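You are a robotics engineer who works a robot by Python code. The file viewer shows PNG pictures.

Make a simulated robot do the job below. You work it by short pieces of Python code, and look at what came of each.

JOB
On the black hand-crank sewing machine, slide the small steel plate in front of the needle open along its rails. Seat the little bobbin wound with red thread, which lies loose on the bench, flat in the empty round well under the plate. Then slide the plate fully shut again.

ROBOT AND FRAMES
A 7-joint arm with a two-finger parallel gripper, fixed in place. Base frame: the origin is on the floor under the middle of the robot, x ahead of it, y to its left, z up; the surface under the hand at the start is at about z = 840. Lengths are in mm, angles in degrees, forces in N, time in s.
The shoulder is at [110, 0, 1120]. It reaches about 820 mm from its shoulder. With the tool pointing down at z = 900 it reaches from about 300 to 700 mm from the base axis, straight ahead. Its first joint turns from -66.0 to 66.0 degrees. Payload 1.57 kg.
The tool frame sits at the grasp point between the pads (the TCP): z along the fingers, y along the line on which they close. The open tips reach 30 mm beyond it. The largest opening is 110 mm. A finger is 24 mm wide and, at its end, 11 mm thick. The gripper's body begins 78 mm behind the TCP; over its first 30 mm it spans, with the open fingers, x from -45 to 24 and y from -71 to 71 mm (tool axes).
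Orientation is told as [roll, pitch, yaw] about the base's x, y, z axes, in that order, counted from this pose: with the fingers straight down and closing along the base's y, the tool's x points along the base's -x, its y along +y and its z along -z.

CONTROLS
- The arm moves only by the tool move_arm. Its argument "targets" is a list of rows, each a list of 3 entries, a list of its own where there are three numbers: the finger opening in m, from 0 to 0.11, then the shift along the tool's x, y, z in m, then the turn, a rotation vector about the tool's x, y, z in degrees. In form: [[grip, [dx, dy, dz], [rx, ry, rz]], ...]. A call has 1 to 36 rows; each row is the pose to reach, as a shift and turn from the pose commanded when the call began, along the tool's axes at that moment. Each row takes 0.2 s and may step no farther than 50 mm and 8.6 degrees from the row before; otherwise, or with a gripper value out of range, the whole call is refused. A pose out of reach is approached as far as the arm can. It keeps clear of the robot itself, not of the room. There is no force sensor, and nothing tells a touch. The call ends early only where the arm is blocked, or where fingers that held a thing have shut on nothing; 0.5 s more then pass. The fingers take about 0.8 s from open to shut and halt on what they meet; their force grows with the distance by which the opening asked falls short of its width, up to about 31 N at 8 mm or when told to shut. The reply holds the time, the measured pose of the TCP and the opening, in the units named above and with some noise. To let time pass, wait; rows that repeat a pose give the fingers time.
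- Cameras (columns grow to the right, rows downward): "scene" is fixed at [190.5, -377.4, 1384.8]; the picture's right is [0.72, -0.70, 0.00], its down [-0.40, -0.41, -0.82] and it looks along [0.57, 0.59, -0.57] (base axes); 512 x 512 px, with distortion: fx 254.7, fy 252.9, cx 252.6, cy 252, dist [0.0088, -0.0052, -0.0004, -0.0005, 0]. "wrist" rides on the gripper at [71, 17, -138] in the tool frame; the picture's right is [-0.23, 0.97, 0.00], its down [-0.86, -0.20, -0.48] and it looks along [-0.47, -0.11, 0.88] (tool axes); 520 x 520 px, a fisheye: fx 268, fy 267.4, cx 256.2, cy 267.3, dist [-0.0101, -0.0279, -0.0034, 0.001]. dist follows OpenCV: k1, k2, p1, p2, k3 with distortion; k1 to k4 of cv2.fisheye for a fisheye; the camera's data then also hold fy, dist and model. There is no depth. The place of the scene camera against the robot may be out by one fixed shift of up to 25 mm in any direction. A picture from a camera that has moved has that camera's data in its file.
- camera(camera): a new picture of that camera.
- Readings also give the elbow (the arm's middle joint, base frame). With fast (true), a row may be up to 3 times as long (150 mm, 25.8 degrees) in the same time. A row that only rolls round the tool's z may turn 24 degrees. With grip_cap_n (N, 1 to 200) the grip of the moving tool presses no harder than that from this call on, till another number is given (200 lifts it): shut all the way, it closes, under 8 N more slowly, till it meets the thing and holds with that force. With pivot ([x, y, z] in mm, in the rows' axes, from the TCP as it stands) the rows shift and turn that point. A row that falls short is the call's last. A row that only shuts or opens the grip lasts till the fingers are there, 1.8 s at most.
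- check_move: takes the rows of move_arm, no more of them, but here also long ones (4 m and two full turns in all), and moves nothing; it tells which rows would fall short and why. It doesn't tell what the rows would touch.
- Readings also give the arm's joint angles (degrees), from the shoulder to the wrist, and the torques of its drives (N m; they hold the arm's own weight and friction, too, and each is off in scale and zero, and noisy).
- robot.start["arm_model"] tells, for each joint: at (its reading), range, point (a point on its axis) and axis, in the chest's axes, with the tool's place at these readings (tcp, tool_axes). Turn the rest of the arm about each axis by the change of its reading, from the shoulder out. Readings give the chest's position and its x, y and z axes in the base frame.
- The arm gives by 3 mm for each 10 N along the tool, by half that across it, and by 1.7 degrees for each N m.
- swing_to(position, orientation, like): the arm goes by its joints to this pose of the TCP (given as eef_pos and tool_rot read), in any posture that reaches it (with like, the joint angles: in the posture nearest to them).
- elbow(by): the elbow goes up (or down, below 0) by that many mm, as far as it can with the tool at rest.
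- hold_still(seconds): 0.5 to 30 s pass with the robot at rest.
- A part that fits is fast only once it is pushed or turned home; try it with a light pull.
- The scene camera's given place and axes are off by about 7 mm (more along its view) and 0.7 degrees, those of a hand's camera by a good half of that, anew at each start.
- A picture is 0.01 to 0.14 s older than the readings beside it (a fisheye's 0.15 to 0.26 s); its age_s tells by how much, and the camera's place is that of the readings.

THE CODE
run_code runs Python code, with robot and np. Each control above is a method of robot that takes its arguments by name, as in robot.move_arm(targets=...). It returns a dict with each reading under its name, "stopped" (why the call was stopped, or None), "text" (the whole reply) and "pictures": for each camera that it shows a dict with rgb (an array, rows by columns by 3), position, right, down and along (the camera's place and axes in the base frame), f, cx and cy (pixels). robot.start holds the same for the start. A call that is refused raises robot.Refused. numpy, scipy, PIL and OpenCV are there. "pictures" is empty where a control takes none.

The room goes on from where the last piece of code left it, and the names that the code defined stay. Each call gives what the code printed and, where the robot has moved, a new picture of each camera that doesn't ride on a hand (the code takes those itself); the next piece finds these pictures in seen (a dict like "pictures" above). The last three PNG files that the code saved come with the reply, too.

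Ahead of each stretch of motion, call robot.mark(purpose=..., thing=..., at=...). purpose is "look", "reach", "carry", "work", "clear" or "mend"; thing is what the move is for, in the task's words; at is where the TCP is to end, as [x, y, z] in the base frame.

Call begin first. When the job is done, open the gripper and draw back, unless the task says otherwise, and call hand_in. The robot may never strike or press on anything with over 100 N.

Request:
begin()

```text
The code runs in /workdir/runs/start0.
time_s: 0.0
eef_pos: [396.3, -176.6, 1181.5]
tool_rot: [-0.1, 0.0, 0.0]
finger_gap: 109.9
joint angles: [22.5, 10.9, -1.5, 91.6, 0.3, 77.5, -24.0]
joint torques: [0.16, -6.52, 0.0, -3.84, -0.57, 0.03, 0.04]
elbow: [193.3, -33.0, 1445.6]
chest position: [110.9, 0.5, 1120.3]
chest axes: [[1.0, 0.0004, 0.0], [-0.0004, 1.0, 0.0], [0.0, 0.0, 1.0]]
at 0 s; pictures: scene
```

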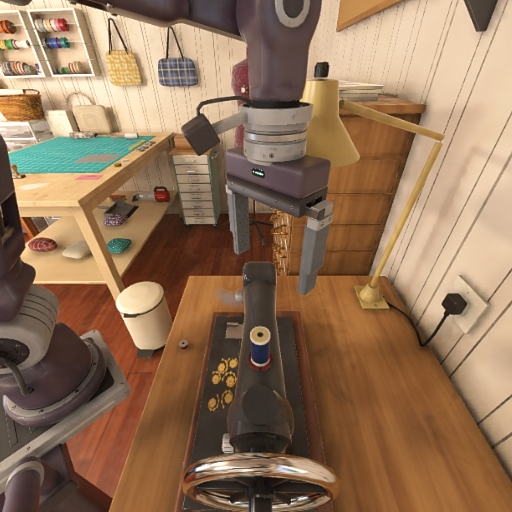

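```python
from PIL import Image
import cv2
print(robot.start.keys())
print(robot.start['arm_model'])
def save(p,name,crop=None,s=2):
    im=Image.fromarray(p['rgb'])
    if crop: im=im.crop(crop)
    im=im.resize((int(im.width*s),int(im.height*s)),Image.LANCZOS)
    im.save(name)
r=robot.camera(camera='wrist'); w0=r['pictures']['wrist']
r=robot.camera(camera='scene'); s0=r['pictures']['scene']
print({k:v for k,v in w0.items() if k!='rgb'})
print({k:v for k,v in s0.items() if k!='rgb'})
save(w0,'w0.png'); save(s0,'s0.png'); save(s0,'s0c.png',(160,250,320,410),6)
```

```text
dict_keys(['stopped', 'text', 'time_s', 'eef_pos', 'tool_rot', 'finger_gap', 'joint angles', 'joint torques', 'elbow', 'chest position', 'chest axes', 'pictures', 'arm_model'])
{'at': [22.47, 10.89, -1.51, 91.58, 0.29, 77.54, -24.04], 'range': [[-64.0, 64.0], [-84.0, 118.0], [-147.0, 147.0], [2.0, 147.0], [-164.0, 164.0], [-115.0, 115.0], [-172.0, 172.0]], 'point': [[0.0, 0.0, -114.0], [0.0, 0.0, 0.0], [17.6, -7.3, 99.1], [82.9, -35.1, 325.3], [157.8, -68.3, 334.7], [286.6, -176.5, 299.0], [286.6, -176.5, 235.0]], 'axis': [[0.0, 0.0, -1.0], [0.3823, 0.9241, 0.0], [0.1746, -0.0722, 0.982], [0.406, 0.9139, -0.005], [0.8919, -0.3974, -0.2158], [0.407, 0.9134, 0.0], [0.0, 0.0, -1.0]], 'slides': [False, False, False, False, False, False, False], 'tcp': [286.6, -176.5, 62.0], 'tool_axes': [[-1.0, -0.0004, 0.0], [-0.0004, 1.0, 0.0], [0.0, 0.0, -1.0]]}
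{'position': array([ 324.9, -159.8, 1321.5]), 'right': array([ 2.260e-01,  9.741e-01, -6.000e-04]), 'down': array([ 0.8547, -0.198 ,  0.4799]), 'along': array([ 0.4674, -0.109 , -0.8774]), 'f': 268.0, 'cx': 256.2, 'cy': 267.3, 'fy': 267.4, 'dist': array([-0.0101, -0.0279, -0.0034,  0.001 ]), 'model': 'fisheye', 'age_s': 0.215}
{'position': array([ 190.5, -377.4, 1384.8]), 'right': array([ 0.7171, -0.697 ,  0.    ]), 'down': array([-0.3999, -0.4115, -0.819 ]), 'along': array([ 0.5708,  0.5873, -0.5738]), 'f': 254.7, 'cx': 252.6, 'cy': 252.0, 'fy': 252.9, 'dist': array([ 0.0088, -0.0052, -0.0004, -0.0005,  0.    ]), 'model': 'radial', 'age_s': 0.03}
at 0 s; pictures: w0.png, s0.png, s0c.png
```

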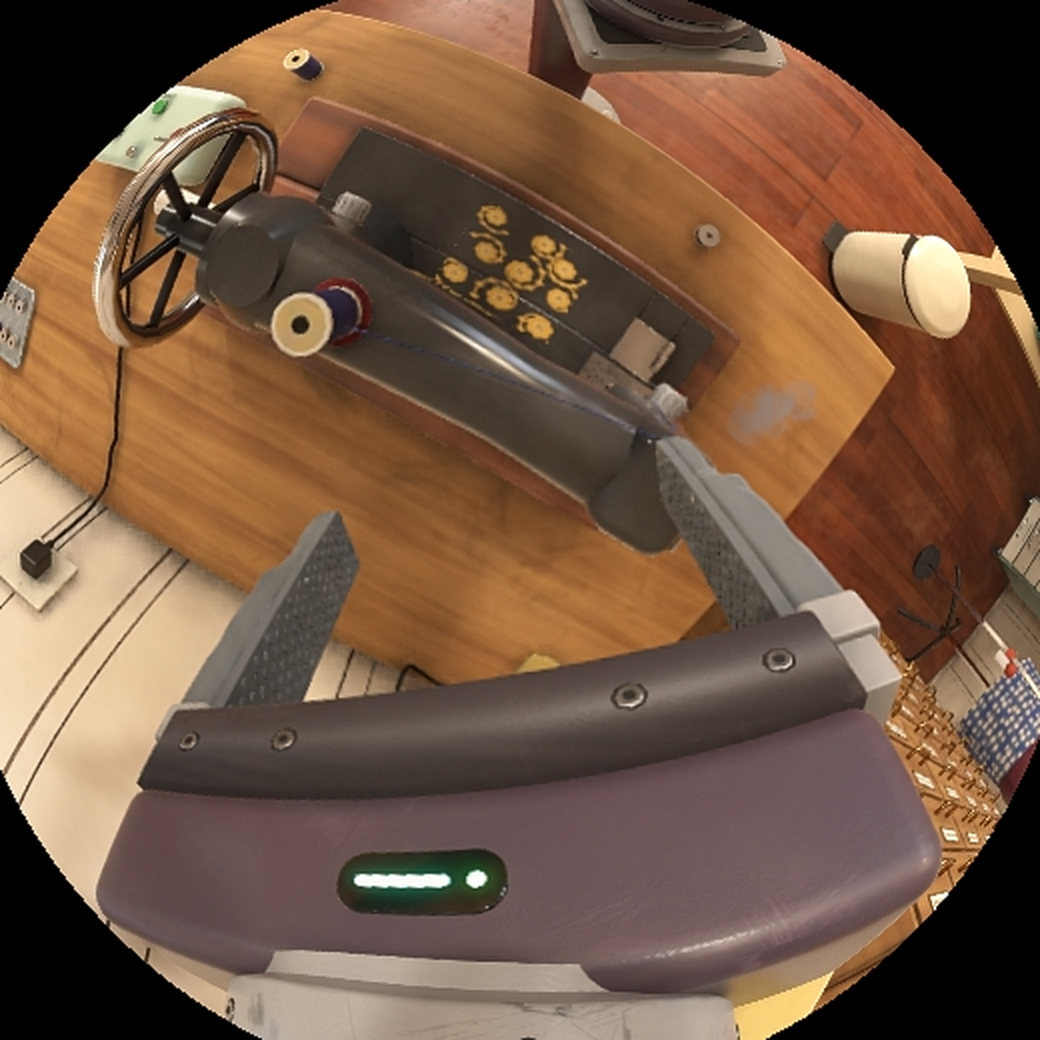

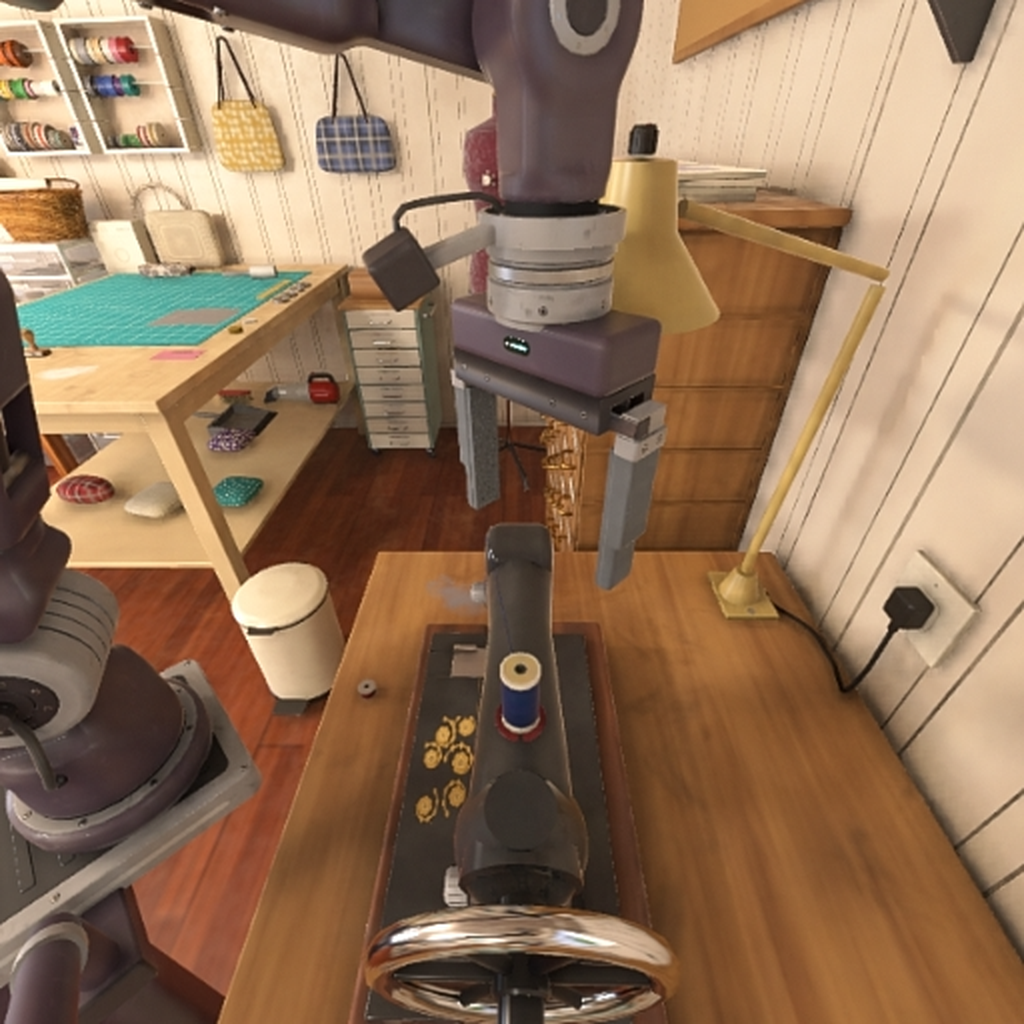

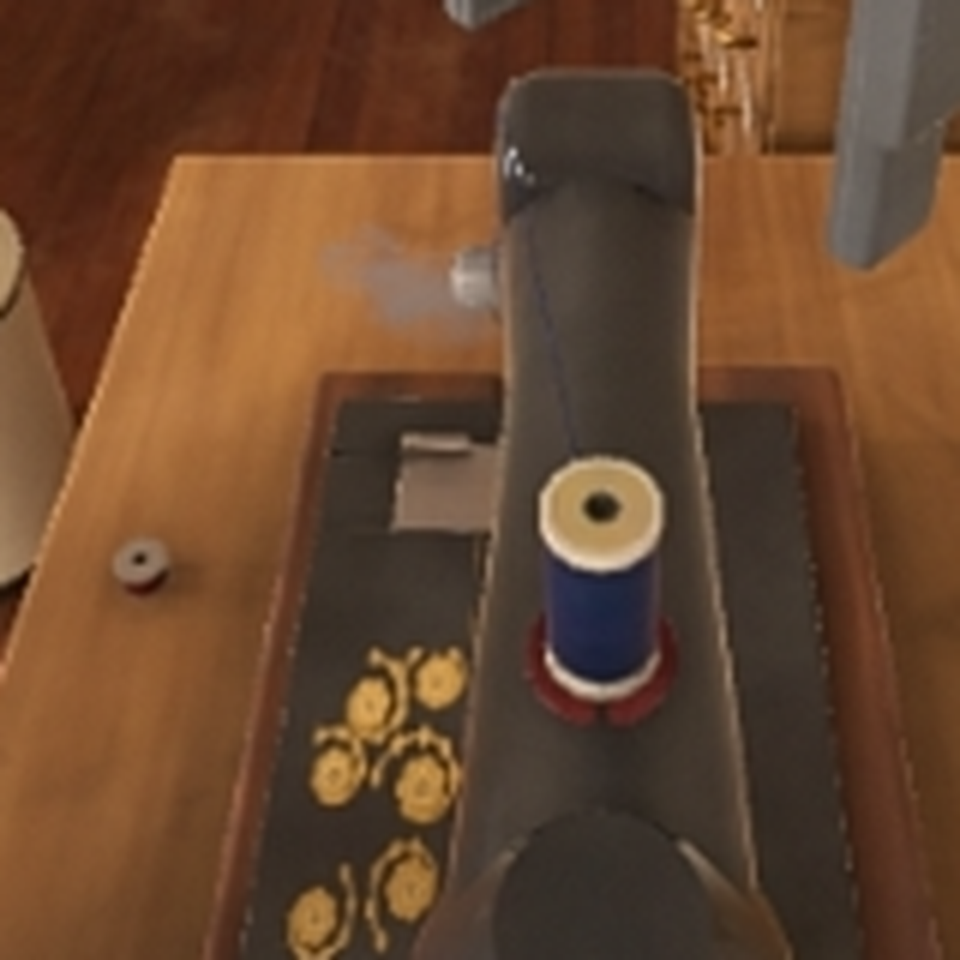

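```python
def ray(p,u,v):
    K=np.array([[p['f'],0,p['cx']],[0,p['fy'],p['cy']],[0,0,1.]])
    pt=np.array([[[u,v]]],float)
    if p['model']=='fisheye': n=cv2.fisheye.undistortPoints(pt,K,np.array(p['dist'],float))[0,0]
    else: n=cv2.undistortPoints(pt,K,np.array(p['dist'],float))[0,0]
    d=n[0]*p['right']+n[1]*p['down']+p['along']
    return np.array(p['position'],float),d/np.linalg.norm(d)
def onz(p,u,v,z):
    o,d=ray(p,u,v); return o+d*(z-o[2])/d[2]
def proj(p,P):
    P=np.atleast_2d(np.array(P,float))-p['position']
    C=np.stack([P@p['right'],P@p['down'],P@p['along']],1)
    K=np.array([[p['f'],0,p['cx']],[0,p['fy'],p['cy']],[0,0,1.]])
    if p['model']=='fisheye': uv=cv2.fisheye.projectPoints(C[None],np.zeros(3),np.zeros(3),K,np.array(p['dist'],float))[0][0]
    else: uv=cv2.projectPoints(C,np.zeros(3),np.zeros(3),K,np.array(p['dist'],float))[0][:,0]
    return uv
def tri(*obs):
    A=np.zeros((3,3));b=np.zeros(3);rs=[]
    for p,u,v in obs:
        o,d=ray(p,u,v);M=np.eye(3)-np.outer(d,d);A+=M;b+=M@o;rs.append((o,M))
    X=np.linalg.solve(A,b)
    return X.round(1),[round(float(np.linalg.norm(M@(X-o))),1) for o,M in rs]
def grid(p,name,crop,s,step=10,pts=None):
    from PIL import ImageDraw
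    im=Image.fromarray(p['rgb']).crop(crop)
    im=im.resize((int(im.width*s),int(im.height*s)),Image.BICUBIC)
    d=ImageDraw.Draw(im)
    for u in range((crop[0]//step+1)*step,crop[2],step):
        x=(u-crop[0]+.5)*s; d.line([(x,0),(x,8)],fill='cyan'); d.text((x+2,8),str(u),fill='cyan')
    for v in range((crop[1]//step+1)*step,crop[3],step):
        y=(v-crop[1]+.5)*s; d.line([(0,y),(8,y)],fill='cyan'); d.text((10,y-4),str(v),fill='cyan')
    if pts is not None:
        for u,v in pts:
            x=(u-crop[0]+.5)*s;y=(v-crop[1]+.5)*s
            d.ellipse([x-1.5,y-1.5,x+1.5,y+1.5],fill='lime')
    im.save(name)
def avg(cam,n=6):
    ps=[robot.camera(camera=cam)['pictures'][cam] for i in range(n)]
    p=dict(ps[-1]); p['rgb']=np.mean([q['rgb'] for q in ps],0).round().astype(np.uint8)
    for k in ['position','right','down','along']: p[k]=np.mean([q[k] for q in ps],0)
    return p
w0=avg('wrist');s0=avg('scene')
grid(w0,'a.png',(280,100,390,230),8)
grid(s0,'b.png',(170,290,270,370),10)
print(tri((w0,353.3,117.5),(s0,183,343.3)))
print(robot.camera(camera='wrist')['text'])
```

```text
(array([326.4,   8.9, 857.5]), [6.0, 6.0])
taken
at 0 s; pictures: a.png, b.png
```

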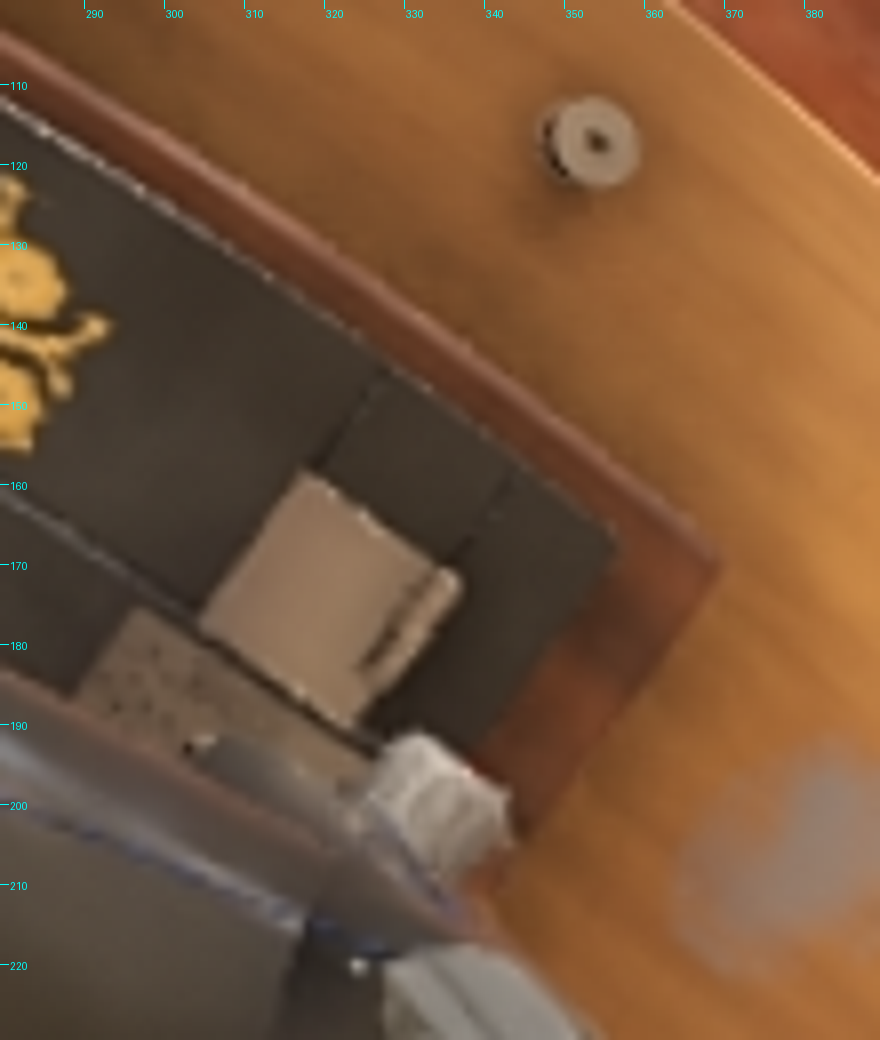

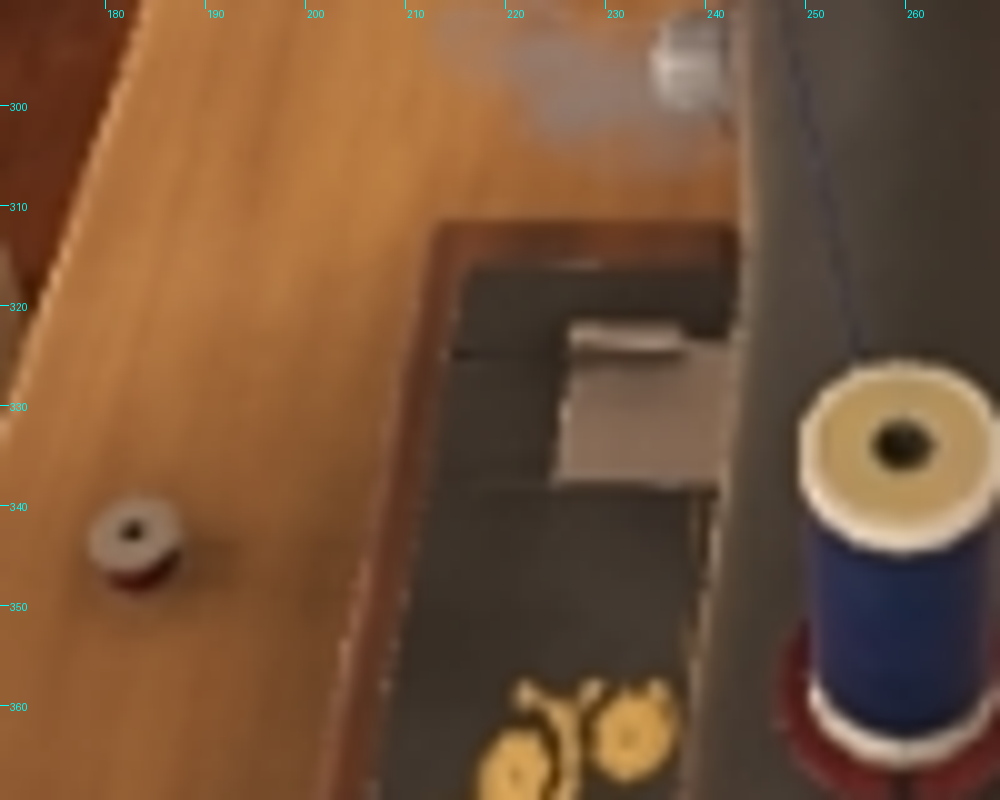

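```python
C={'bob':((354,117.2),(182.9,342.5)),'pl1':((317.5,158),(224.7,337.7)),'bed':((357,166.5),(216.5,316)),'wood':((369.5,170),(213.3,311.8)),'tab':((446.5,184.5),(189,275.7)),'spool':((149.5,162),(259.7,333.8)),'knob':((337,196),(235.5,296.5)),'rib':((336.5,171.5),(226.6,322.3))}
for k,(a,b) in C.items(): print(k,tri((w0,*a),(s0,*b)))
print(onz(w0,446.5,184.5,840),onz(s0,189,275.7,840))
for z in (860,880,890,900):
    print(z,[onz(w0,*a,z).round(1) for a in [(317.5,158),(304.5,177),(323,190.5),(336,171),(328,145.5),(345,158)]])
grid(w0,'a.png',(40,20,400,300),3,20)
```

```text
bob (array([326.2,   8.7, 861. ]), [6.4, 6.4])
pl1 (array([385.1, -79.9, 907.9]), [6.6, 6.6])
bed (array([408.6, -18.5, 909.5]), [7.6, 7.6])
wood (array([420. ,  10.4, 892.3]), [6.7, 6.7])
tab (array([471.2, 207.8, 862.7]), [6.0, 6.0])
spool (array([ 326.4, -243.2, 1129.7]), [4.7, 4.7])
knob (array([ 420.4,  -83.6, 1012.3]), [5.3, 5.3])
rib (array([410.2, -55.8, 917.1]), [7.2, 7.2])
[474.17309929 231.0420212  840.        ] [487.34160713 227.80481223 840.        ]
860 [array([386.1, -66.5, 860. ]), array([415.6, -95.3, 860. ]), array([445.9, -66.5, 860. ]), array([414.4, -37.2, 860. ]), array([366.9, -43.9, 860. ]), array([393.4, -16.8, 860. ])]
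880 [array([383.4, -70.5, 880. ]), array([411.7, -98.1, 880. ]), array([440.6, -70.6, 880. ]), array([410.6, -42.6, 880. ]), array([365. , -48.9, 880. ]), array([390.4, -23. , 880. ])]
890 [array([382.1, -72.5, 890. ]), array([409.7, -99.5, 890. ]), array([438. , -72.6, 890. ]), array([408.6, -45.2, 890. ]), array([364.1, -51.4, 890. ]), array([388.9, -26.1, 890. ])]
900 [array([380.8, -74.6, 900. ]), array([ 407.7, -100.9,  900. ]), array([435.4, -74.6, 900. ]), array([406.7, -47.9, 900. ]), array([363.2, -54. , 900. ]), array([387.4, -29.2, 900. ])]
at 0 s; pictures: a.png
```

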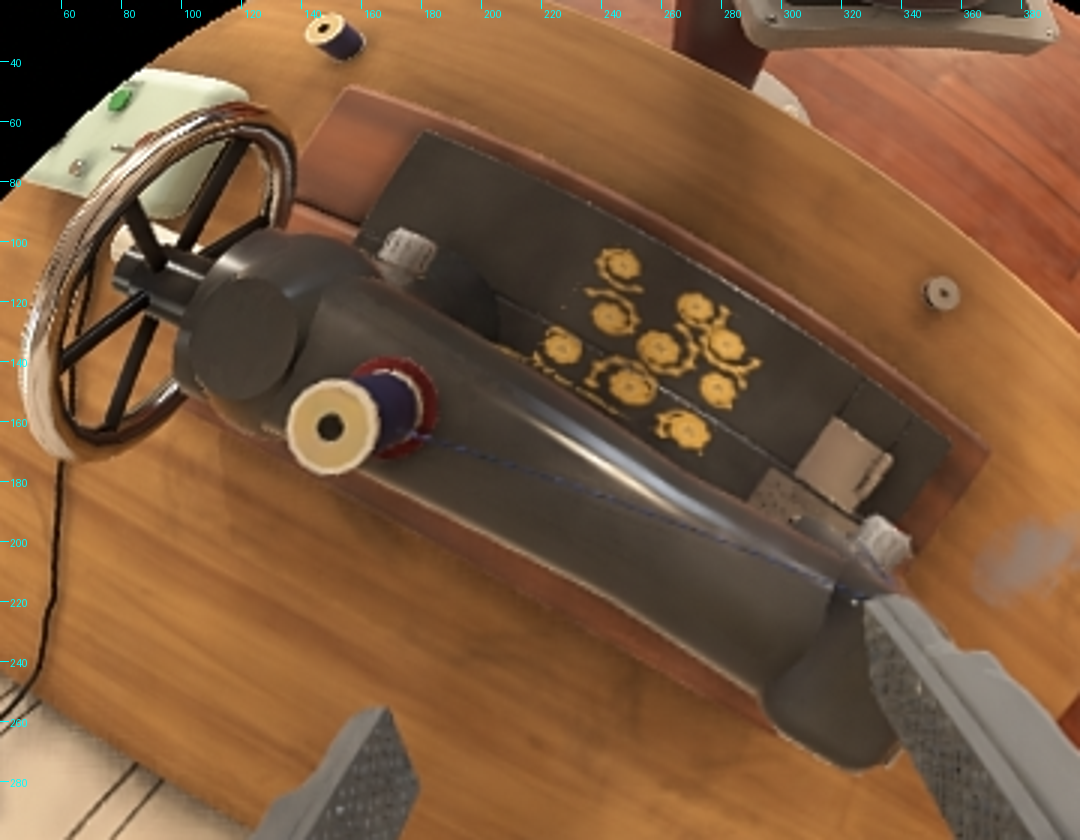

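```python
from scipy.spatial.transform import Rotation as Rot
R0=np.diag([-1.,1,-1])
def Rof(rpy): return Rot.from_euler('xyz',rpy,degrees=True).as_matrix()@R0
def rpyof(R): return Rot.from_matrix(R@R0.T).as_euler('xyz',degrees=True)
P0=np.array(robot.start['eef_pos']);Rs=Rof(robot.start['tool_rot'])
tips=[P0+Rs@np.array([x,y,30]) for x in(-12,12) for y in(-66,-55,55,66)]
grid(s0,'a.png',(170,90,350,310),5,10,proj(s0,tips))
grid(w0,'b.png',(110,240,200,330),10,10,proj(w0,tips))
grid(w0,'c.png',(310,200,400,290),10,10,proj(w0,tips))
print(proj(s0,tips),proj(w0,tips))
```

```text
[[299.62390733 288.31770638]
 [293.0551953  284.31354927]
 [238.83489154 251.2646404 ]
 [234.34155508 248.52605526]
 [288.06527559 297.35839689]
 [281.45158705 293.01043416]
 [227.24840501 257.38825037]
 [222.78715701 254.45733084]] [[174.93459213 275.38658369]
 [187.95003368 272.59907101]
 [335.17089257 242.16300823]
 [349.57852804 239.29343791]
 [163.56640919 247.55210799]
 [176.96736349 244.14136601]
 [331.3774964  210.45324744]
 [346.53695461 207.70015331]]
at 0 s; pictures: a.png, b.png, c.png
```

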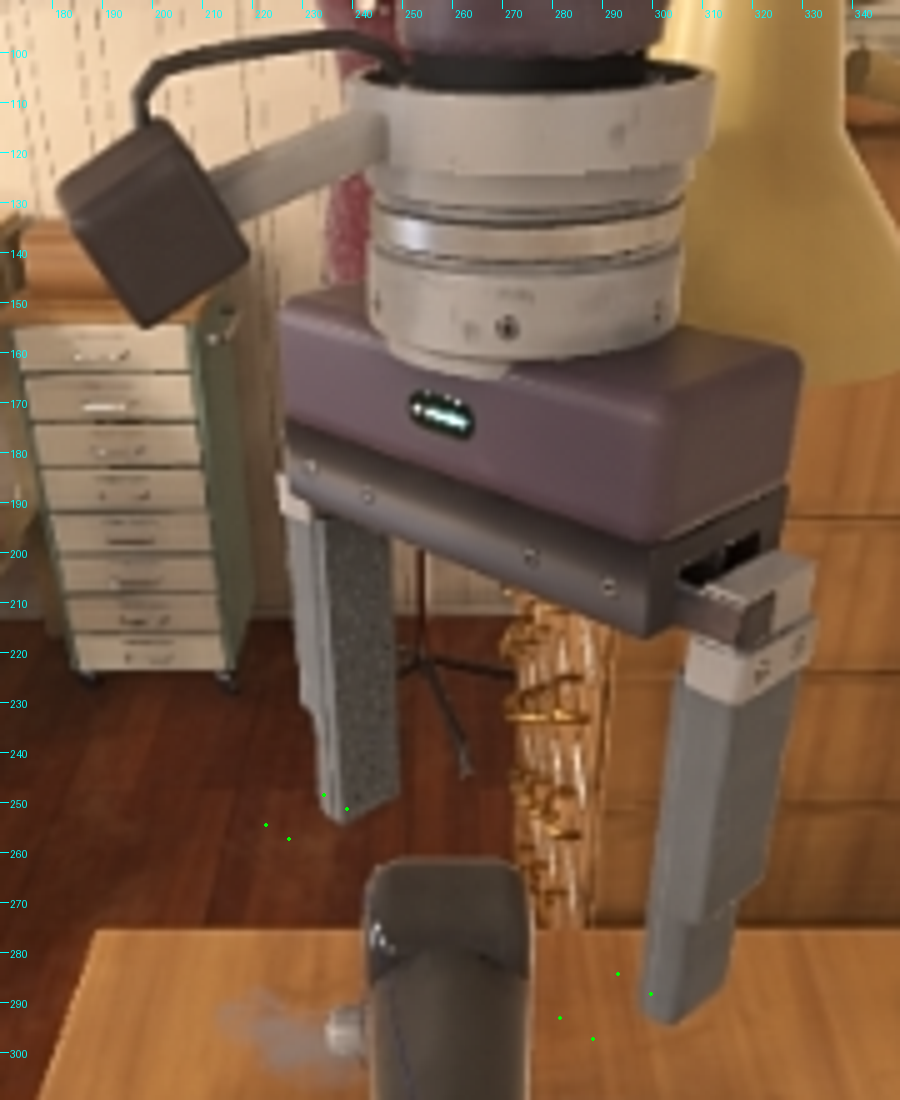

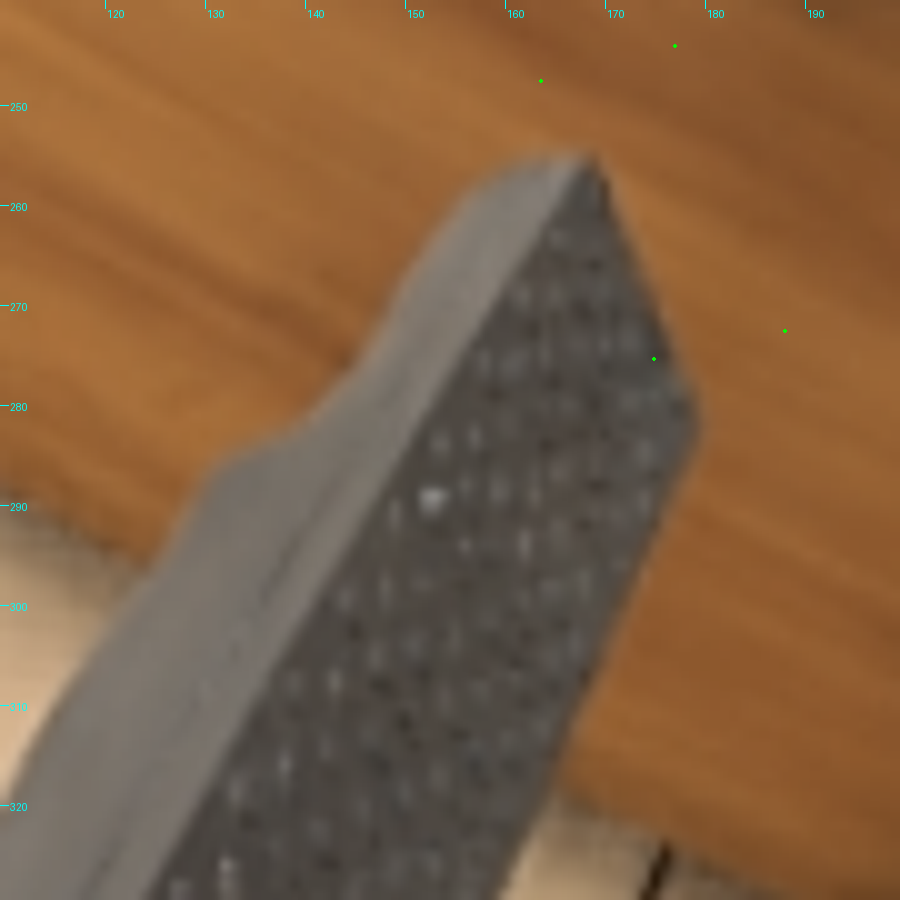

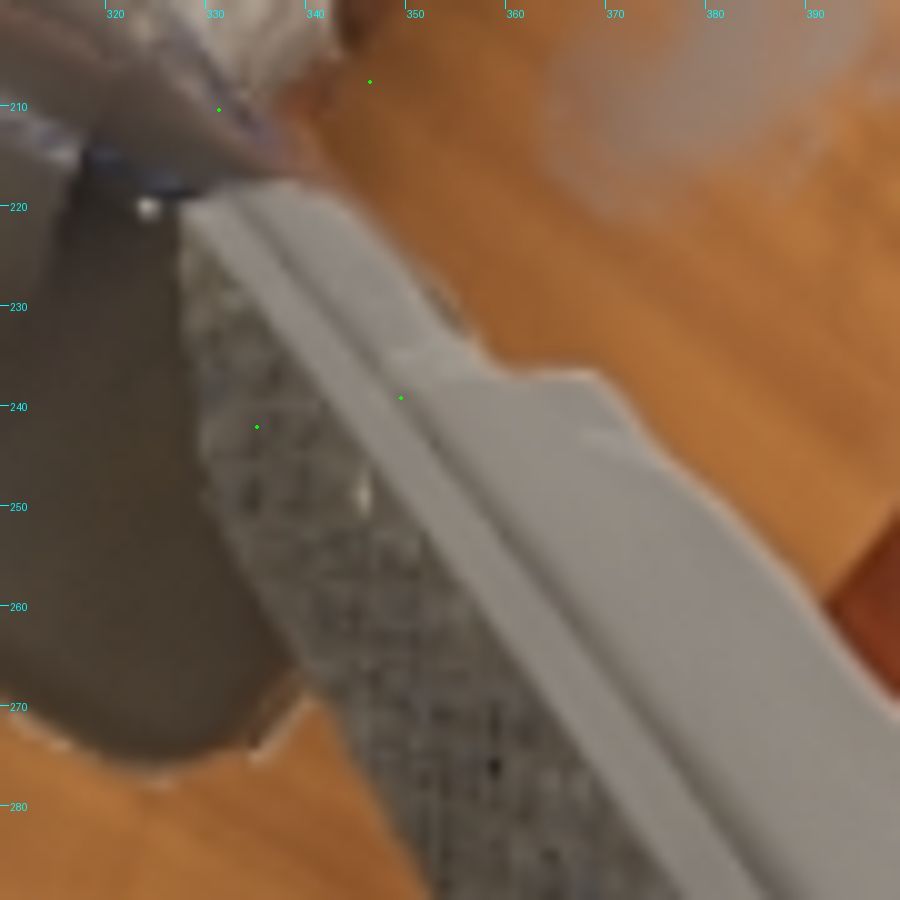

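```python
from scipy.optimize import least_squares
def camR(p):
    M=np.stack([p['right'],p['down'],p['along']],1); U_,_,Vt=np.linalg.svd(M); return U_@Vt
Rtc=Rs.T@camR(w0); ptc=Rs.T@(w0['position']-P0); print(Rtc,ptc)
ptc=np.array([71,17,-138.])
def corr(p,x):
    q=dict(p); Rc=camR(p)
    o=x[0:6] if p['model']=='fisheye' else x[6:12]
    q['position']=np.array(p['position'])+Rc@o[:3]
    Rn=Rc@Rot.from_rotvec(o[3:],degrees=True).as_matrix()
    q['right'],q['down'],q['along']=Rn.T
    return q
wt=dict(w0); wt['position']=ptc; wt['right'],wt['down'],wt['along']=Rtc.T
PIC={'w0':w0,'s0':s0,'wt':wt}
known=[('wt',(12,-55,30),(168.7,255)),('wt',(-12,-55,30),(179.8,282)),('wt',(12,55,30),(327.3,219.6)),('wt',(-12,55,30),(330,249.5))]
for t,uv in [((12,55),(237.7,254.5)),((-12,55),(249.3,248.7)),((12,-55),(297.3,291.5)),((12,-66),(304,295.5)),((-12,-66),(315,286.5))]:
    known.append(('s0',P0+Rs@np.array([*t,30]),uv))
OBS={k:{'w0':a,'s0':b} for k,(a,b) in C.items()}
ZP={'tab':(840,5)}
def BA(verbose=True):
    names=list(OBS)
    x0=np.concatenate([np.zeros(12)]+[tri(*[(PIC[c],*uv) for c,uv in OBS[k].items()])[0] for k in names])
    def f(x):
        cs={k:corr(p,x) for k,p in PIC.items()}
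        r=[x[0:3]/4,x[3:6]/.4,x[6:9]/15,x[9:12]/.6]
        for c,P,uv in known: r.append((proj(cs[c],P)[0]-uv)/.8)
        for i,k in enumerate(names):
            X=x[12+3*i:15+3*i]
            for c,uv in OBS[k].items(): r.append((proj(cs[c],X)[0]-uv)/.6)
            if k in ZP: r.append([(X[2]-ZP[k][0])/ZP[k][1]])
        return np.concatenate(r)
    s=least_squares(f,x0,loss='soft_l1')
    x=s.x; pts={k:x[12+3*i:15+3*i] for i,k in enumerate(names)}
    if verbose:
        print('cal',x[:12].round(2),'cost',s.cost)
        cs={k:corr(p,x) for k,p in PIC.items()}
        for c,P,uv in known: print(c,(proj(cs[c],P)[0]-uv).round(1),end=' ')
        print()
        for k in names: print(k,pts[k].round(1),{c:(proj(cs[c],pts[k])[0]-uv).round(1).tolist() for c,uv in OBS[k].items()})
    return x[:12],pts
cal,pts=BA()
grid(w0,'a.png',(270,170,370,290),9)
grid(s0,'b.png',(220,250,290,340),11)
```

```text
[[-0.22600914 -0.85469008 -0.46735933]
 [ 0.97412457 -0.19883624 -0.10744986]
 [-0.00109164 -0.47955086  0.87751341]] [  71.4          16.55562844 -140.02910828]
cal [  3.93  -6.99   2.2   -0.21   0.12   0.21 -14.14   2.55  14.75  -0.27
  -0.45   0.44] cost 8.919915250855636
wt [-0.1 -0.9] wt [0.6 0.4] wt [-0.9 -0.5] wt [0.4 1.8] s0 [0.1 0.3] s0 [ 0.1 -0.3] s0 [-0.7 -0.1] s0 [-0.2  0.4] s0 [ 0.3 -0.1] 
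bob [319.7  18.9 857.1] {'w0': [-0.0, 0.0], 's0': [-0.0, -0.0]}
pl1 [377.  -71.3 908.5] {'w0': [-0.0, 0.0], 's0': [-0.0, 0.0]}
bed [400.8  -8.9 906.6] {'w0': [-0.1, 0.3], 's0': [-0.6, 0.0]}
wood [412.8  20.2 888.2] {'w0': [-0.0, 0.0], 's0': [-0.0, 0.0]}
tab [471.7 234.4 840.2] {'w0': [0.2, -0.1], 's0': [0.3, 0.1]}
spool [ 319.  -232.6 1129.9] {'w0': [0.0, -0.1], 's0': [0.2, -0.1]}
knob [ 411.7  -76.3 1012. ] {'w0': [0.1, -0.3], 's0': [0.6, -0.1]}
rib [401.8 -47.1 916.4] {'w0': [-0.1, 0.2], 's0': [-0.3, 0.0]}
at 0 s; pictures: a.png, b.png
```

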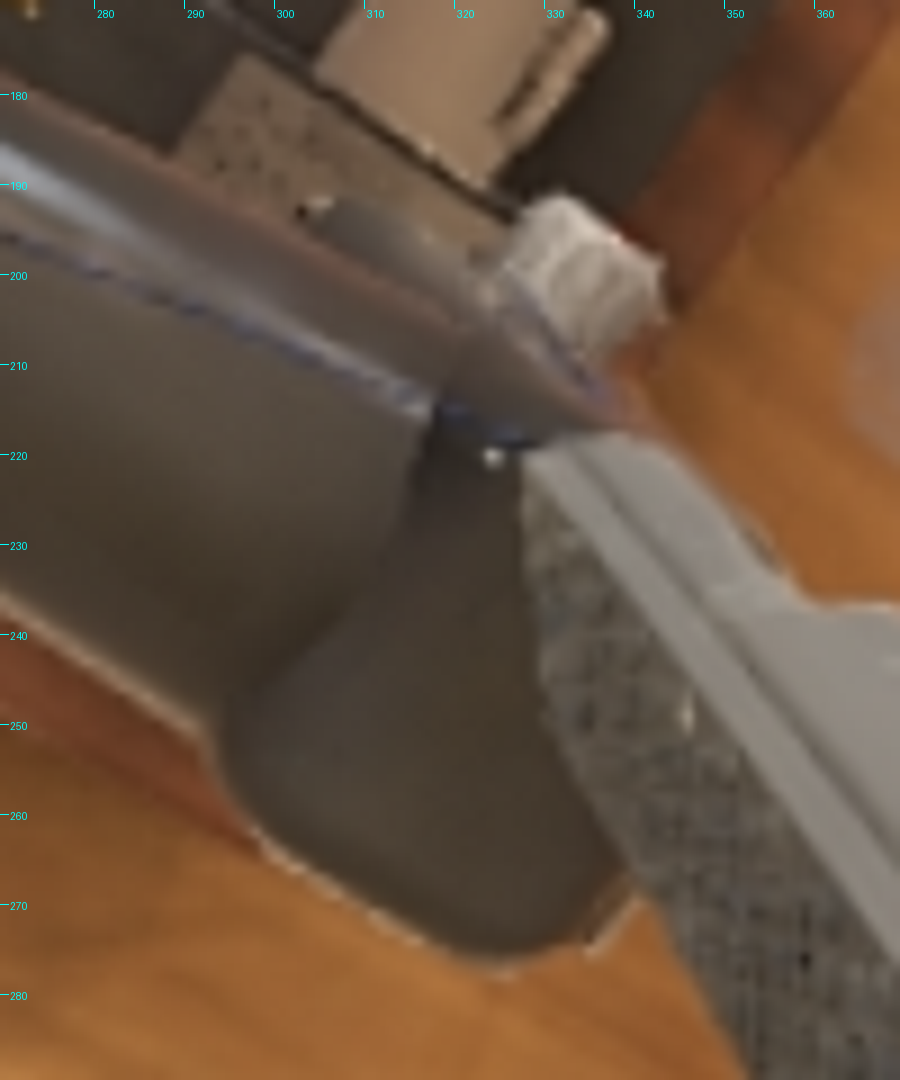

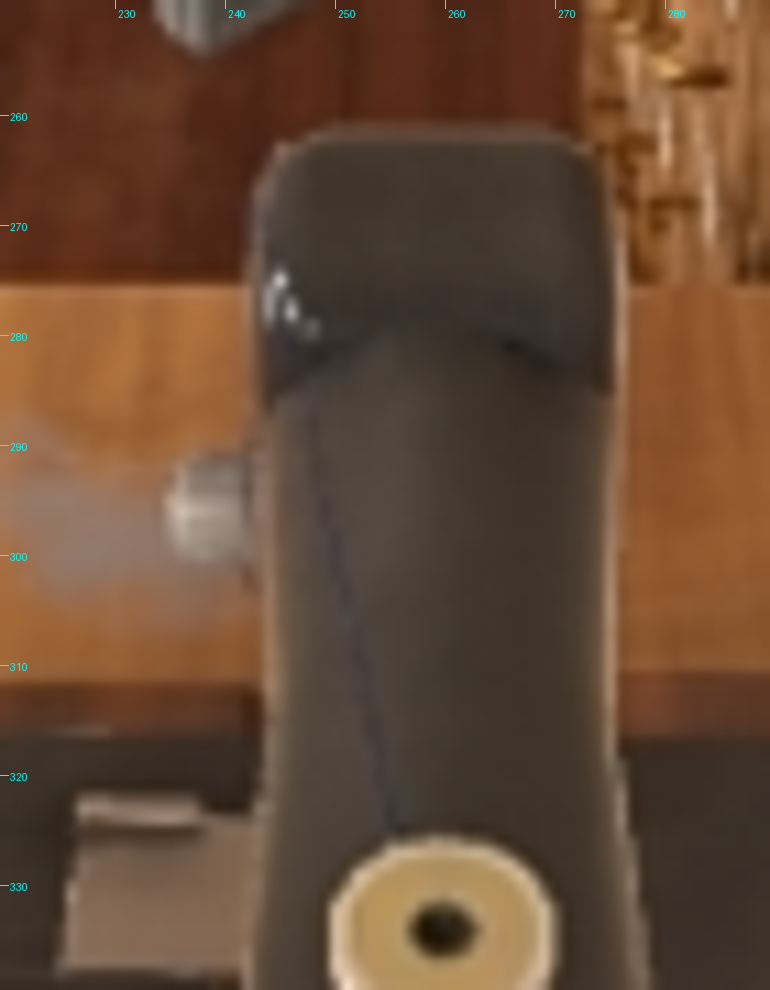

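```python
w=corr(w0,cal);s=corr(s0,cal)
zb=907.5
a=onz(w,357,166.5,zb);b=onz(w,181,63.5,zb)
U=(a-b)/np.linalg.norm(a-b);V=np.array([-U[1],U[0],0]);Z=np.array([0,0,1.])
print(a,b,np.degrees(np.arctan2(U[1],U[0])))
cs=[onz(w,*a,zb) for a in [(317.5,158),(304.5,177),(323,190.5)]]
O=(cs[0]+cs[2])/2;print(O)
M=np.stack([U,V,Z],1)
def m(P): return (M.T@(np.array(P)-O)).round(1)
def W(u,v,z): return O+M@np.array([u,v,z])
for c in cs: print(m(c))
for k in pts: print(k,m(pts[k]))
print('rib rear',m(tri((w,327,185),(s,237.5,322.5))[0]))
print('headtop far',m(tri((w,334,272),(s,272,262))[0]))
for z in (1080,1100): print(z,m(onz(s,242.5,275,z)),m(onz(s,276,275,z)))
print('needle',m(onz(w,303,193,zb)))
print('knob',m(onz(s,234.5,296,1012)),m(onz(s,234.5,296,1000)))
print(w0['position'],[robot.camera(camera='wrist')['pictures']['wrist']['position'] for i in range(3)])
print(robot.camera(camera='wrist').keys())
```

```text
[400.0938733   -8.89920286 907.5       ] [ 175.23339869 -234.94901339  907.5       ] 45.15112489688631
[403.62269644 -71.17660713 907.5       ]
[-18.7  18.9   0. ]
[-18.4 -17.7   0. ]
[ 18.7 -18.9   0. ]
bob [  4.7 123.  -50.4]
pl1 [-18.9  18.8   1. ]
bed [42.1 45.9 -0.9]
wood [ 71.3  58.  -19.3]
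tab [264.6 167.2 -67.3]
spool [-174.1  -53.8  222.4]
knob [  2.   -9.3 104.5]
rib [15.7 18.3  8.9]
rib rear [15.8 -7.3  8.6]
headtop far [ 26.8 -76.7 169.9]
1080 [-12.3 -24.8 172.5] [-12.3 -84.2 172.5]
1100 [-35.7 -26.6 192.5] [-35.7 -81.9 192.5]
needle [ -5.7 -40.3   0. ]
knob [  3.2  -6.  104.5] [15.1 -4.5 92.5]
[ 324.9 -159.8 1321.5] [array([ 324.9, -159.8, 1321.5]), array([ 324.9, -159.8, 1321.5]), array([ 324.9, -159.8, 1321.5])]
dict_keys(['stopped', 'text', 'taken', 'pictures'])
at 0 s; pictures: none, as the robot has not moved
```

```python
from scipy.spatial.transform import Slerp
from scipy.interpolate import PchipInterpolator
def Rt(t,yaw=0):
    t=np.radians(t)
    x=V*np.cos(t)-Z*np.sin(t); z=-V*np.sin(t)-Z*np.cos(t)
    return Rot.from_euler('z',yaw,degrees=True).as_matrix()@np.stack([x,np.cross(z,x),z],1)
def tcp(tip,R): return np.array(tip)-30*R[:,2]
CMD={'P':P0.copy(),'R':Rof([0,0,0]),'g':110.}
def plan(wps,v=35,w=7.0,ease=True,nmin=1):
    # wps: (tcp,R,grip)
    Ps=[CMD['P']]+[np.array(a[0],float) for a in wps];Rs_=[CMD['R']]+[a[1] for a in wps];gs=[CMD['g']]+[a[2] for a in wps]
    t=[0]
    for i in range(1,len(Ps)):
        t.append(t[-1]+max(np.linalg.norm(Ps[i]-Ps[i-1])/v,np.degrees(Rot.from_matrix(Rs_[i-1].T@Rs_[i]).magnitude())/w,1e-2))
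    fp=PchipInterpolator(t,np.array(Ps));fr=Slerp(t,Rot.from_matrix(Rs_))
    n=max(nmin,int(np.ceil(t[-1]))+(1 if ease and t[-1]>2 else 0))
    st=np.ones(n)
    if ease and n>=3: st[0]=st[-1]=.5
    ts=np.minimum(np.cumsum(st)/st.sum()*t[-1],t[-1])
    rows=[]
    for q in ts:
        rows.append([float(np.interp(q,t,gs))/1000,(CMD['R'].T@(fp(q)-CMD['P'])/1000).tolist(),Rot.from_matrix(CMD['R'].T@fr(q).as_matrix()).as_rotvec(degrees=True).tolist()])
    return rows
LOG=[]
def go(wps,v=35,w=7.0,nmin=1,**kw):
    rows=plan(wps,v,w,nmin=nmin)
    r=robot.move_arm(targets=rows,**kw)
    CMD.update(P=np.array(wps[-1][0],float),R=wps[-1][1],g=wps[-1][2])
    LOG.append((dict(CMD),r))
    P=np.array(r['eef_pos']);R=Rof(r['tool_rot'])
    print(r['text']);print('stopped',r['stopped'],'| err',(P-CMD['P']).round(1),Rot.from_matrix(R@CMD['R'].T).as_rotvec(degrees=True).round(2),'| tip',m(P+30*R[:,2]))
    return r
R18=Rt(18)
A1=[(tcp(W(-25,25,232),Rt(9,22)),Rt(9,22),60),(tcp(W(16,58,140),R18),R18,24)]
print(len(plan(A1)))
print(robot.check_move(targets=plan(A1+[(tcp(W(16,10,6),R18),R18,24),(tcp(W(16,48,6),R18),R18,24)]))['text'])
for yaw in (0,-20,-40,-60):
    Rb=Rt(16,yaw)
    print(yaw,robot.check_move(targets=plan(A1+[(tcp(W(16,48,6),R18),R18,24),(tcp(W(5,123,20),Rb),Rb,24),(tcp(W(5,123,-55),Rb),Rb,24)]))['text'])
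```

```text
8
every row is in reach
0 would fall short: row 9, 10, 11, 12, 13, 14, 15, 16, 17 (row 9: joint 4 at its end (1 is at the shoulder); short by 20.0 mm and 0.0 degrees; no clear posture reaches the last pose from here; it does with the tool turned by [-10.0, 10.0, -4.0] degrees about the base axes)
-20 would fall short: row 9, 10, 11, 12, 13, 14, 15, 16, 17 (row 9: joint 4 at its end (1 is at the shoulder); short by 38.0 mm and 0.0 degrees; another posture of the arm reaches the last pose)
-40 would fall short: row 9, 10, 11, 12, 13 (row 9: joint 4 at its end (1 is at the shoulder); short by 36.0 mm and 0.0 degrees; another posture of the arm reaches the last pose)
-60 would fall short: row 9, 10, 11, 12 (row 9: joint 4 at its end (1 is at the shoulder); short by 33.0 mm and 0.0 degrees; another posture of the arm reaches the last pose)
at 0 s; pictures: scene
```

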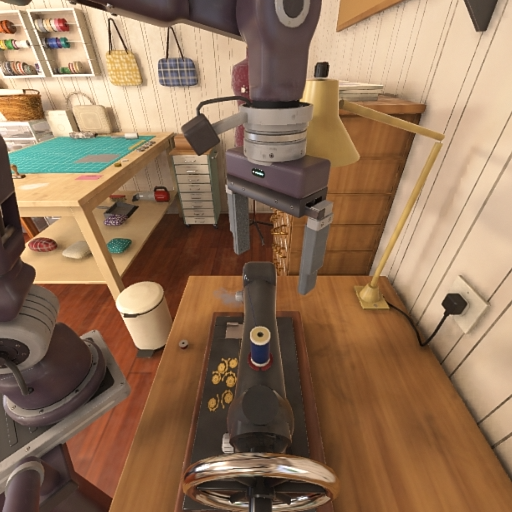

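```python
am=robot.start['arm_model'];CH=np.array([110,0,1120.])
def fk(q):
    R=np.eye(3);t=np.zeros(3);J=[]
    for i in range(7):
        a=np.array(am['axis'][i]);a/=np.linalg.norm(a);p=np.array(am['point'][i])
        J.append(R@p+t+CH)
        Ri=Rot.from_rotvec(a*np.radians(q[i]-am['at'][i])).as_matrix()
        t=t+R@(p-Ri@p);R=R@Ri
    return R@np.array(am['tcp'])+t+CH,R@np.array(am['tool_axes']).T,J
for q4 in (91.6,130,140,145,147):
    q=list(am['at']);q[3]=q4;print(q4,np.linalg.norm(fk(q)[2][5]-CH))
def wd(tip,R): return np.linalg.norm(np.array(tip)-267*R[:,2]-CH).round(0)
for t in (0,10,14,18):
    print(t,[wd(W(*a),Rt(t)) for a in [(16,58,140),(16,10,6),(16,48,6),(0,0,6)]])
for t in (0,12,16):
  for yaw in (0,-20,-40,-60,-80,-100):
    print(t,yaw,wd(W(5,123,-55),Rt(t,yaw)),wd(W(5,123,20),Rt(t,yaw)))
```

```text
91.6 450.1508931086676
130 309.0230801972501
140 267.66105984935757
145 246.70744873387875
147 238.31621687778485
0 [np.float64(328.0), np.float64(308.0), np.float64(279.0), np.float64(308.0)]
10 [np.float64(300.0), np.float64(272.0), np.float64(245.0), np.float64(270.0)]
14 [np.float64(288.0), np.float64(258.0), np.float64(232.0), np.float64(255.0)]
18 [np.float64(277.0), np.float64(244.0), np.float64(220.0), np.float64(240.0)]
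0 0 211.0 224.0
0 -20 211.0 224.0
0 -40 211.0 224.0
0 -60 211.0 224.0
0 -80 211.0 224.0
0 -100 211.0 224.0
12 0 180.0 193.0
12 -20 199.0 210.0
12 -40 218.0 229.0
12 -60 236.0 245.0
12 -80 250.0 259.0
12 -100 260.0 269.0
16 0 173.0 185.0
16 -20 198.0 208.0
16 -40 224.0 232.0
16 -60 246.0 254.0
16 -80 264.0 272.0
16 -100 277.0 284.0
at 0 s; pictures: none, as the robot has not moved
```

```python
def rowwd(rows):
    out=[]
    for g,d,rv in rows:
        P=CMD['P']+CMD['R']@np.array(d)*1000;R=CMD['R']@Rot.from_rotvec(rv,degrees=True).as_matrix()
        out.append(int(wd(P+30*R[:,2],R)))
    return out
def chk(wps,**k):
    rows=plan(wps,**k);print(rowwd(rows));print(robot.check_move(targets=rows)['text'])
chk(A1+[(tcp(W(16,10,6),R18),R18,24),(tcp(W(16,48,6),R18),R18,24)])
chk(A1+[(tcp(W(16,10,6),R18),R18,24),(tcp(W(16,78,6),R18),R18,24)],v=15)
Rb=Rt(16,-60)
chk(A1+[(tcp(W(16,48,6),R18),R18,24),(tcp(W(5,123,20),Rb),Rb,24),(tcp(W(5,123,-55),Rb),Rb,24)])
```

```text
[435, 409, 386, 367, 349, 324, 298, 276, 258, 246, 243, 244, 233, 220]
every row is in reach
[442, 428, 415, 402, 391, 380, 371, 363, 354, 343, 330, 317, 304, 291, 281, 272, 263, 256, 250, 246, 243, 243, 243, 244, 244, 240, 232, 221, 209, 204]
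every row is in reach
[435, 407, 383, 364, 344, 317, 290, 268, 245, 228, 221, 223, 228, 232, 234, 237, 240, 243, 247, 252, 252, 246, 246]
would fall short: row 9, 10, 11, 12 (row 9: joint 4 at its end (1 is at the shoulder); short by 33.0 mm and 0.0 degrees; another posture of the arm reaches the last pose)
at 0 s; pictures: scene
```

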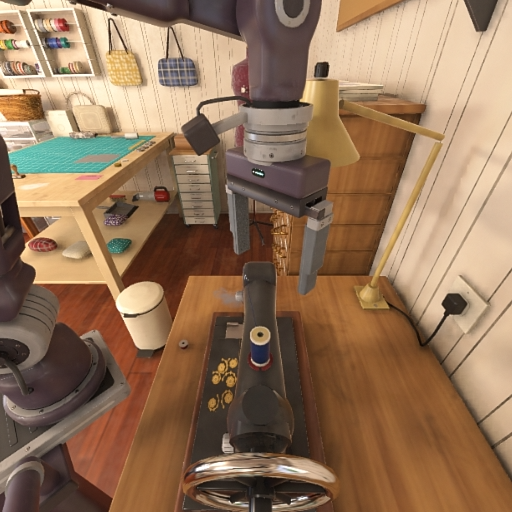

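```python
lo,hi=np.array(am['range']).T
def ik(P,R,q0,fix=None):
    def f(q):
        p,r,_=fk(q)
        e=[(p-P),Rot.from_matrix(r@R.T).as_rotvec(degrees=True)*4]
        if fix: e.append([(q[fix[0]]-fix[1])])
        return np.concatenate(e)
    s=least_squares(f,q0);return s.x,s.cost
def sweep(tip,R):
    for sg in (1,-1):
        q=np.array([0,0,0,140,0,40,0.])
        for q3 in range(0,91,15):
            q,c=ik(tcp(tip,R),R,q,(2,sg*q3))
            print('  ',q.round(0),'ok' if c<1 and (q>lo).all() and (q<hi).all() else '--',fk(q)[2][3].round(0))
for nm,tip,R in [('rib',W(16,10,6),Rt(14)),('open',W(16,48,6),Rt(14)),('well',W(0,0,6),Rt(16)),('bob-60',W(5,123,-55),Rt(16,-60)),('bob-30',W(5,123,-55),Rt(16,-30))]:
    print(nm);sweep(tip,R)
```

```text
rib
   [-20.  30. -17. 142.  -0.   0.  50.] -- [ 291.   58. 1399.]
   [  19.   27.   15.  151. -118.   18.  156.] -- [ 278.  -49. 1408.]
   [  29.   29.   30.  152. -110.   25.  150.] -- [ 279.  -78. 1402.]
   [  39.   34.   45.  152. -104.   34.  146.] -- [ 280. -113. 1389.]
   [ 48.  41.  60. 152. -99.  46. 144.] -- [ 284. -156. 1363.]
   [ 54.  53.  75. 152. -94.  62. 142.] -- [ 293. -206. 1315.]
   [ 56.  70.  90. 152. -90.  83. 141.] -- [ 308. -248. 1235.]
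   [-20.  30. -17. 142.  -0.   0.  50.] -- [ 291.   58. 1399.]
   [-24.  31. -21. 142.   1.   0.  51.] -- [ 290.   70. 1397.]
   [-30.  32. -30. 149. -38.  -7.  88.] -- [ 286.   86. 1395.]
   [-38.  36. -45. 151. -61. -16. 106.] -- [ 288.  114. 1383.]
   [-45.  43. -60. 152. -73. -28. 116.] -- [ 294.  153. 1358.]
   [-51.  55. -75. 152. -81. -44. 120.] -- [ 306.  199. 1310.]
   [-53.  71. -90. 152. -87. -65. 123.] -- [ 323.  238. 1229.]
open
   [-25.  29. -16. 145.  32.  -4.  25.] -- [ 283.   73. 1400.]
   [ 11.  27.  15. 137. 110. -18. -66.] ok [ 285.  -27. 1407.]
   [ 21.  30.  30. 137. 105. -26. -59.] ok [ 289.  -55. 1401.]
   [ 31.  34.  45. 137. 101. -35. -55.] ok [ 295.  -90. 1387.]
   [ 40.  42.  60. 137.  98. -47. -51.] ok [ 305. -132. 1362.]
   [ 46.  54.  75. 137.  95. -64. -49.] ok [ 320. -179. 1314.]
   [ 48.  70.  90. 137.  94. -85. -46.] ok [ 342. -217. 1235.]
   [-25.  29. -16. 145.  32.  -4.  25.] -- [ 283.   73. 1400.]
   [-32.  30. -22. 146.  14.  -2.  45.] -- [ 275.   93. 1399.]
   [-36.  31. -30. 141.  44.   5.  13.] ok [ 275.  105. 1395.]
   [-43.  36. -45. 138.  66.  15. -13.] ok [ 277.  131. 1383.]
   [-51.  43. -60. 137.  76.  27. -25.] ok [ 280.  169. 1358.]
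   [-56.  54. -75. 137.  81.  43. -31.] ok [ 287.  216. 1310.]
   [-58.  71. -90. 137.  85.  64. -35.] ok [ 302.  254. 1232.]
well
   [ 10.  27.  -0. 134. 118. -10. -84.] ok [ 287.  -30. 1406.]
   [ 20.  29.  15. 134. 108. -18. -73.] ok [ 286.  -56. 1403.]
   [ 30.  31.  30. 133. 102. -26. -67.] ok [ 285.  -86. 1396.]
   [ 40.  36.  45. 133.  98. -35. -63.] ok [ 285. -122. 1382.]
   [ 49.  43.  60. 133.  95. -48. -61.] ok [ 287. -165. 1355.]
   [ 55.  55.  75. 133.  93. -64. -59.] ok [ 293. -213. 1307.]
   [ 57.  71.  90. 133.  90. -85. -59.] ok [ 306. -252. 1228.]
   [ 10.  27.  -0. 134. 118. -10. -84.] ok [ 287.  -30. 1406.]
   [   2.   27.  -15.  138.  144.   -2. -113.] ok [ 286.  -12. 1408.]
   [  -4.   27.  -22.  142.  164.    3. -134.] -- [2.860e+02 1.000e+00 1.408e+03]
   [-33.  37. -45. 134.  70.  16. -26.] ok [ 303.  101. 1378.]
   [-40.  44. -60. 133.  79.  28. -35.] ok [ 312.  140. 1351.]
   [-46.  56. -75. 133.  84.  44. -40.] ok [ 326.  184. 1303.]
   [-48.  72. -90. 133.  88.  66. -42.] ok [ 345.  219. 1224.]
bob-60
   [-42.  44. -14. 147. -13.   3. 149.] -- [ 301.  163. 1345.]
   [  -7.   41.   15.  155. -101.   23.  229.] -- [ 346.   38. 1358.]
   [  3.  44.  30. 155. -96.  33. 226.] -- [ 361.   -0. 1346.]
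   [ 13.  50.  45. 155. -92.  45. 225.] -- [ 377.  -44. 1322.]
   [ 22.  59.  60. 155. -88.  60. 225.] -- [ 393.  -90. 1280.]
   [ 29.  73.  75. 155. -84.  79. 226.] -- [ 407. -133. 1210.]
   [ 32.  91.  90. 155. -78. 101. 229.] -- [ 411. -154. 1117.]
   [-42.  44. -14. 147. -13.   3. 149.] -- [ 301.  163. 1345.]
   [-44.  44. -15. 147.  -8.   2. 144.] ok [ 298.  171. 1342.]
   [-51.  49. -30. 137.  47.  14.  86.] ok [ 290.  202. 1322.]
   [-59.  55. -45. 134.  65.  26.  66.] ok [ 276.  236. 1296.]
   [-66.  65. -60. 134.  74.  41.  55.] -- [ 259.  274. 1250.]
   [-71.  79. -75. 133.  80.  60.  48.] -- [ 243.  305. 1177.]
   [-72.  96. -90. 133.  83.  83.  44.] -- [ 237.  311. 1085.]
bob-30
   [-26.  42.  -0. 141.  88. -16.  14.] ok [ 332.  107. 1351.]
   [-14.  43.  15. 141.  89. -26.  12.] ok [ 350.   67. 1347.]
   [ -3.  46.  30. 141.  89. -37.  12.] ok [ 369.   26. 1335.]
   [  8.  53.  45. 141.  89. -50.  12.] ok [ 389.  -19. 1309.]
   [ 17.  62.  60. 141.  90. -66.  11.] ok [ 408.  -66. 1264.]
   [ 23.  77.  75. 141.  90. -86.  11.] ok [ 423. -105. 1190.]
   [  25.   95.   90.  141.   90. -109.   11.] ok [ 424. -120. 1092.]
   [-26.  42.  -0. 141.  88. -16.  14.] ok [ 332.  107. 1351.]
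   [-39.  44. -15. 142.  82.  -5.  21.] ok [ 310.  151. 1346.]
   [-46.  46. -30. 142.  99.   5.   0.] ok [ 298.  177. 1338.]
   [-58.  52. -45. 141.  92.  18.   8.] ok [ 273.  226. 1310.]
   [-67.  62. -60. 141.  91.  34.   9.] -- [ 249.  272. 1264.]
   [-74.  77. -75. 141.  90.  55.  10.] -- [ 227.  309. 1190.]
   [-76.  95. -90. 141.  90.  78.  10.] -- [ 217.  319. 1093.]
at 0 s; pictures: none, as the robot has not moved
```

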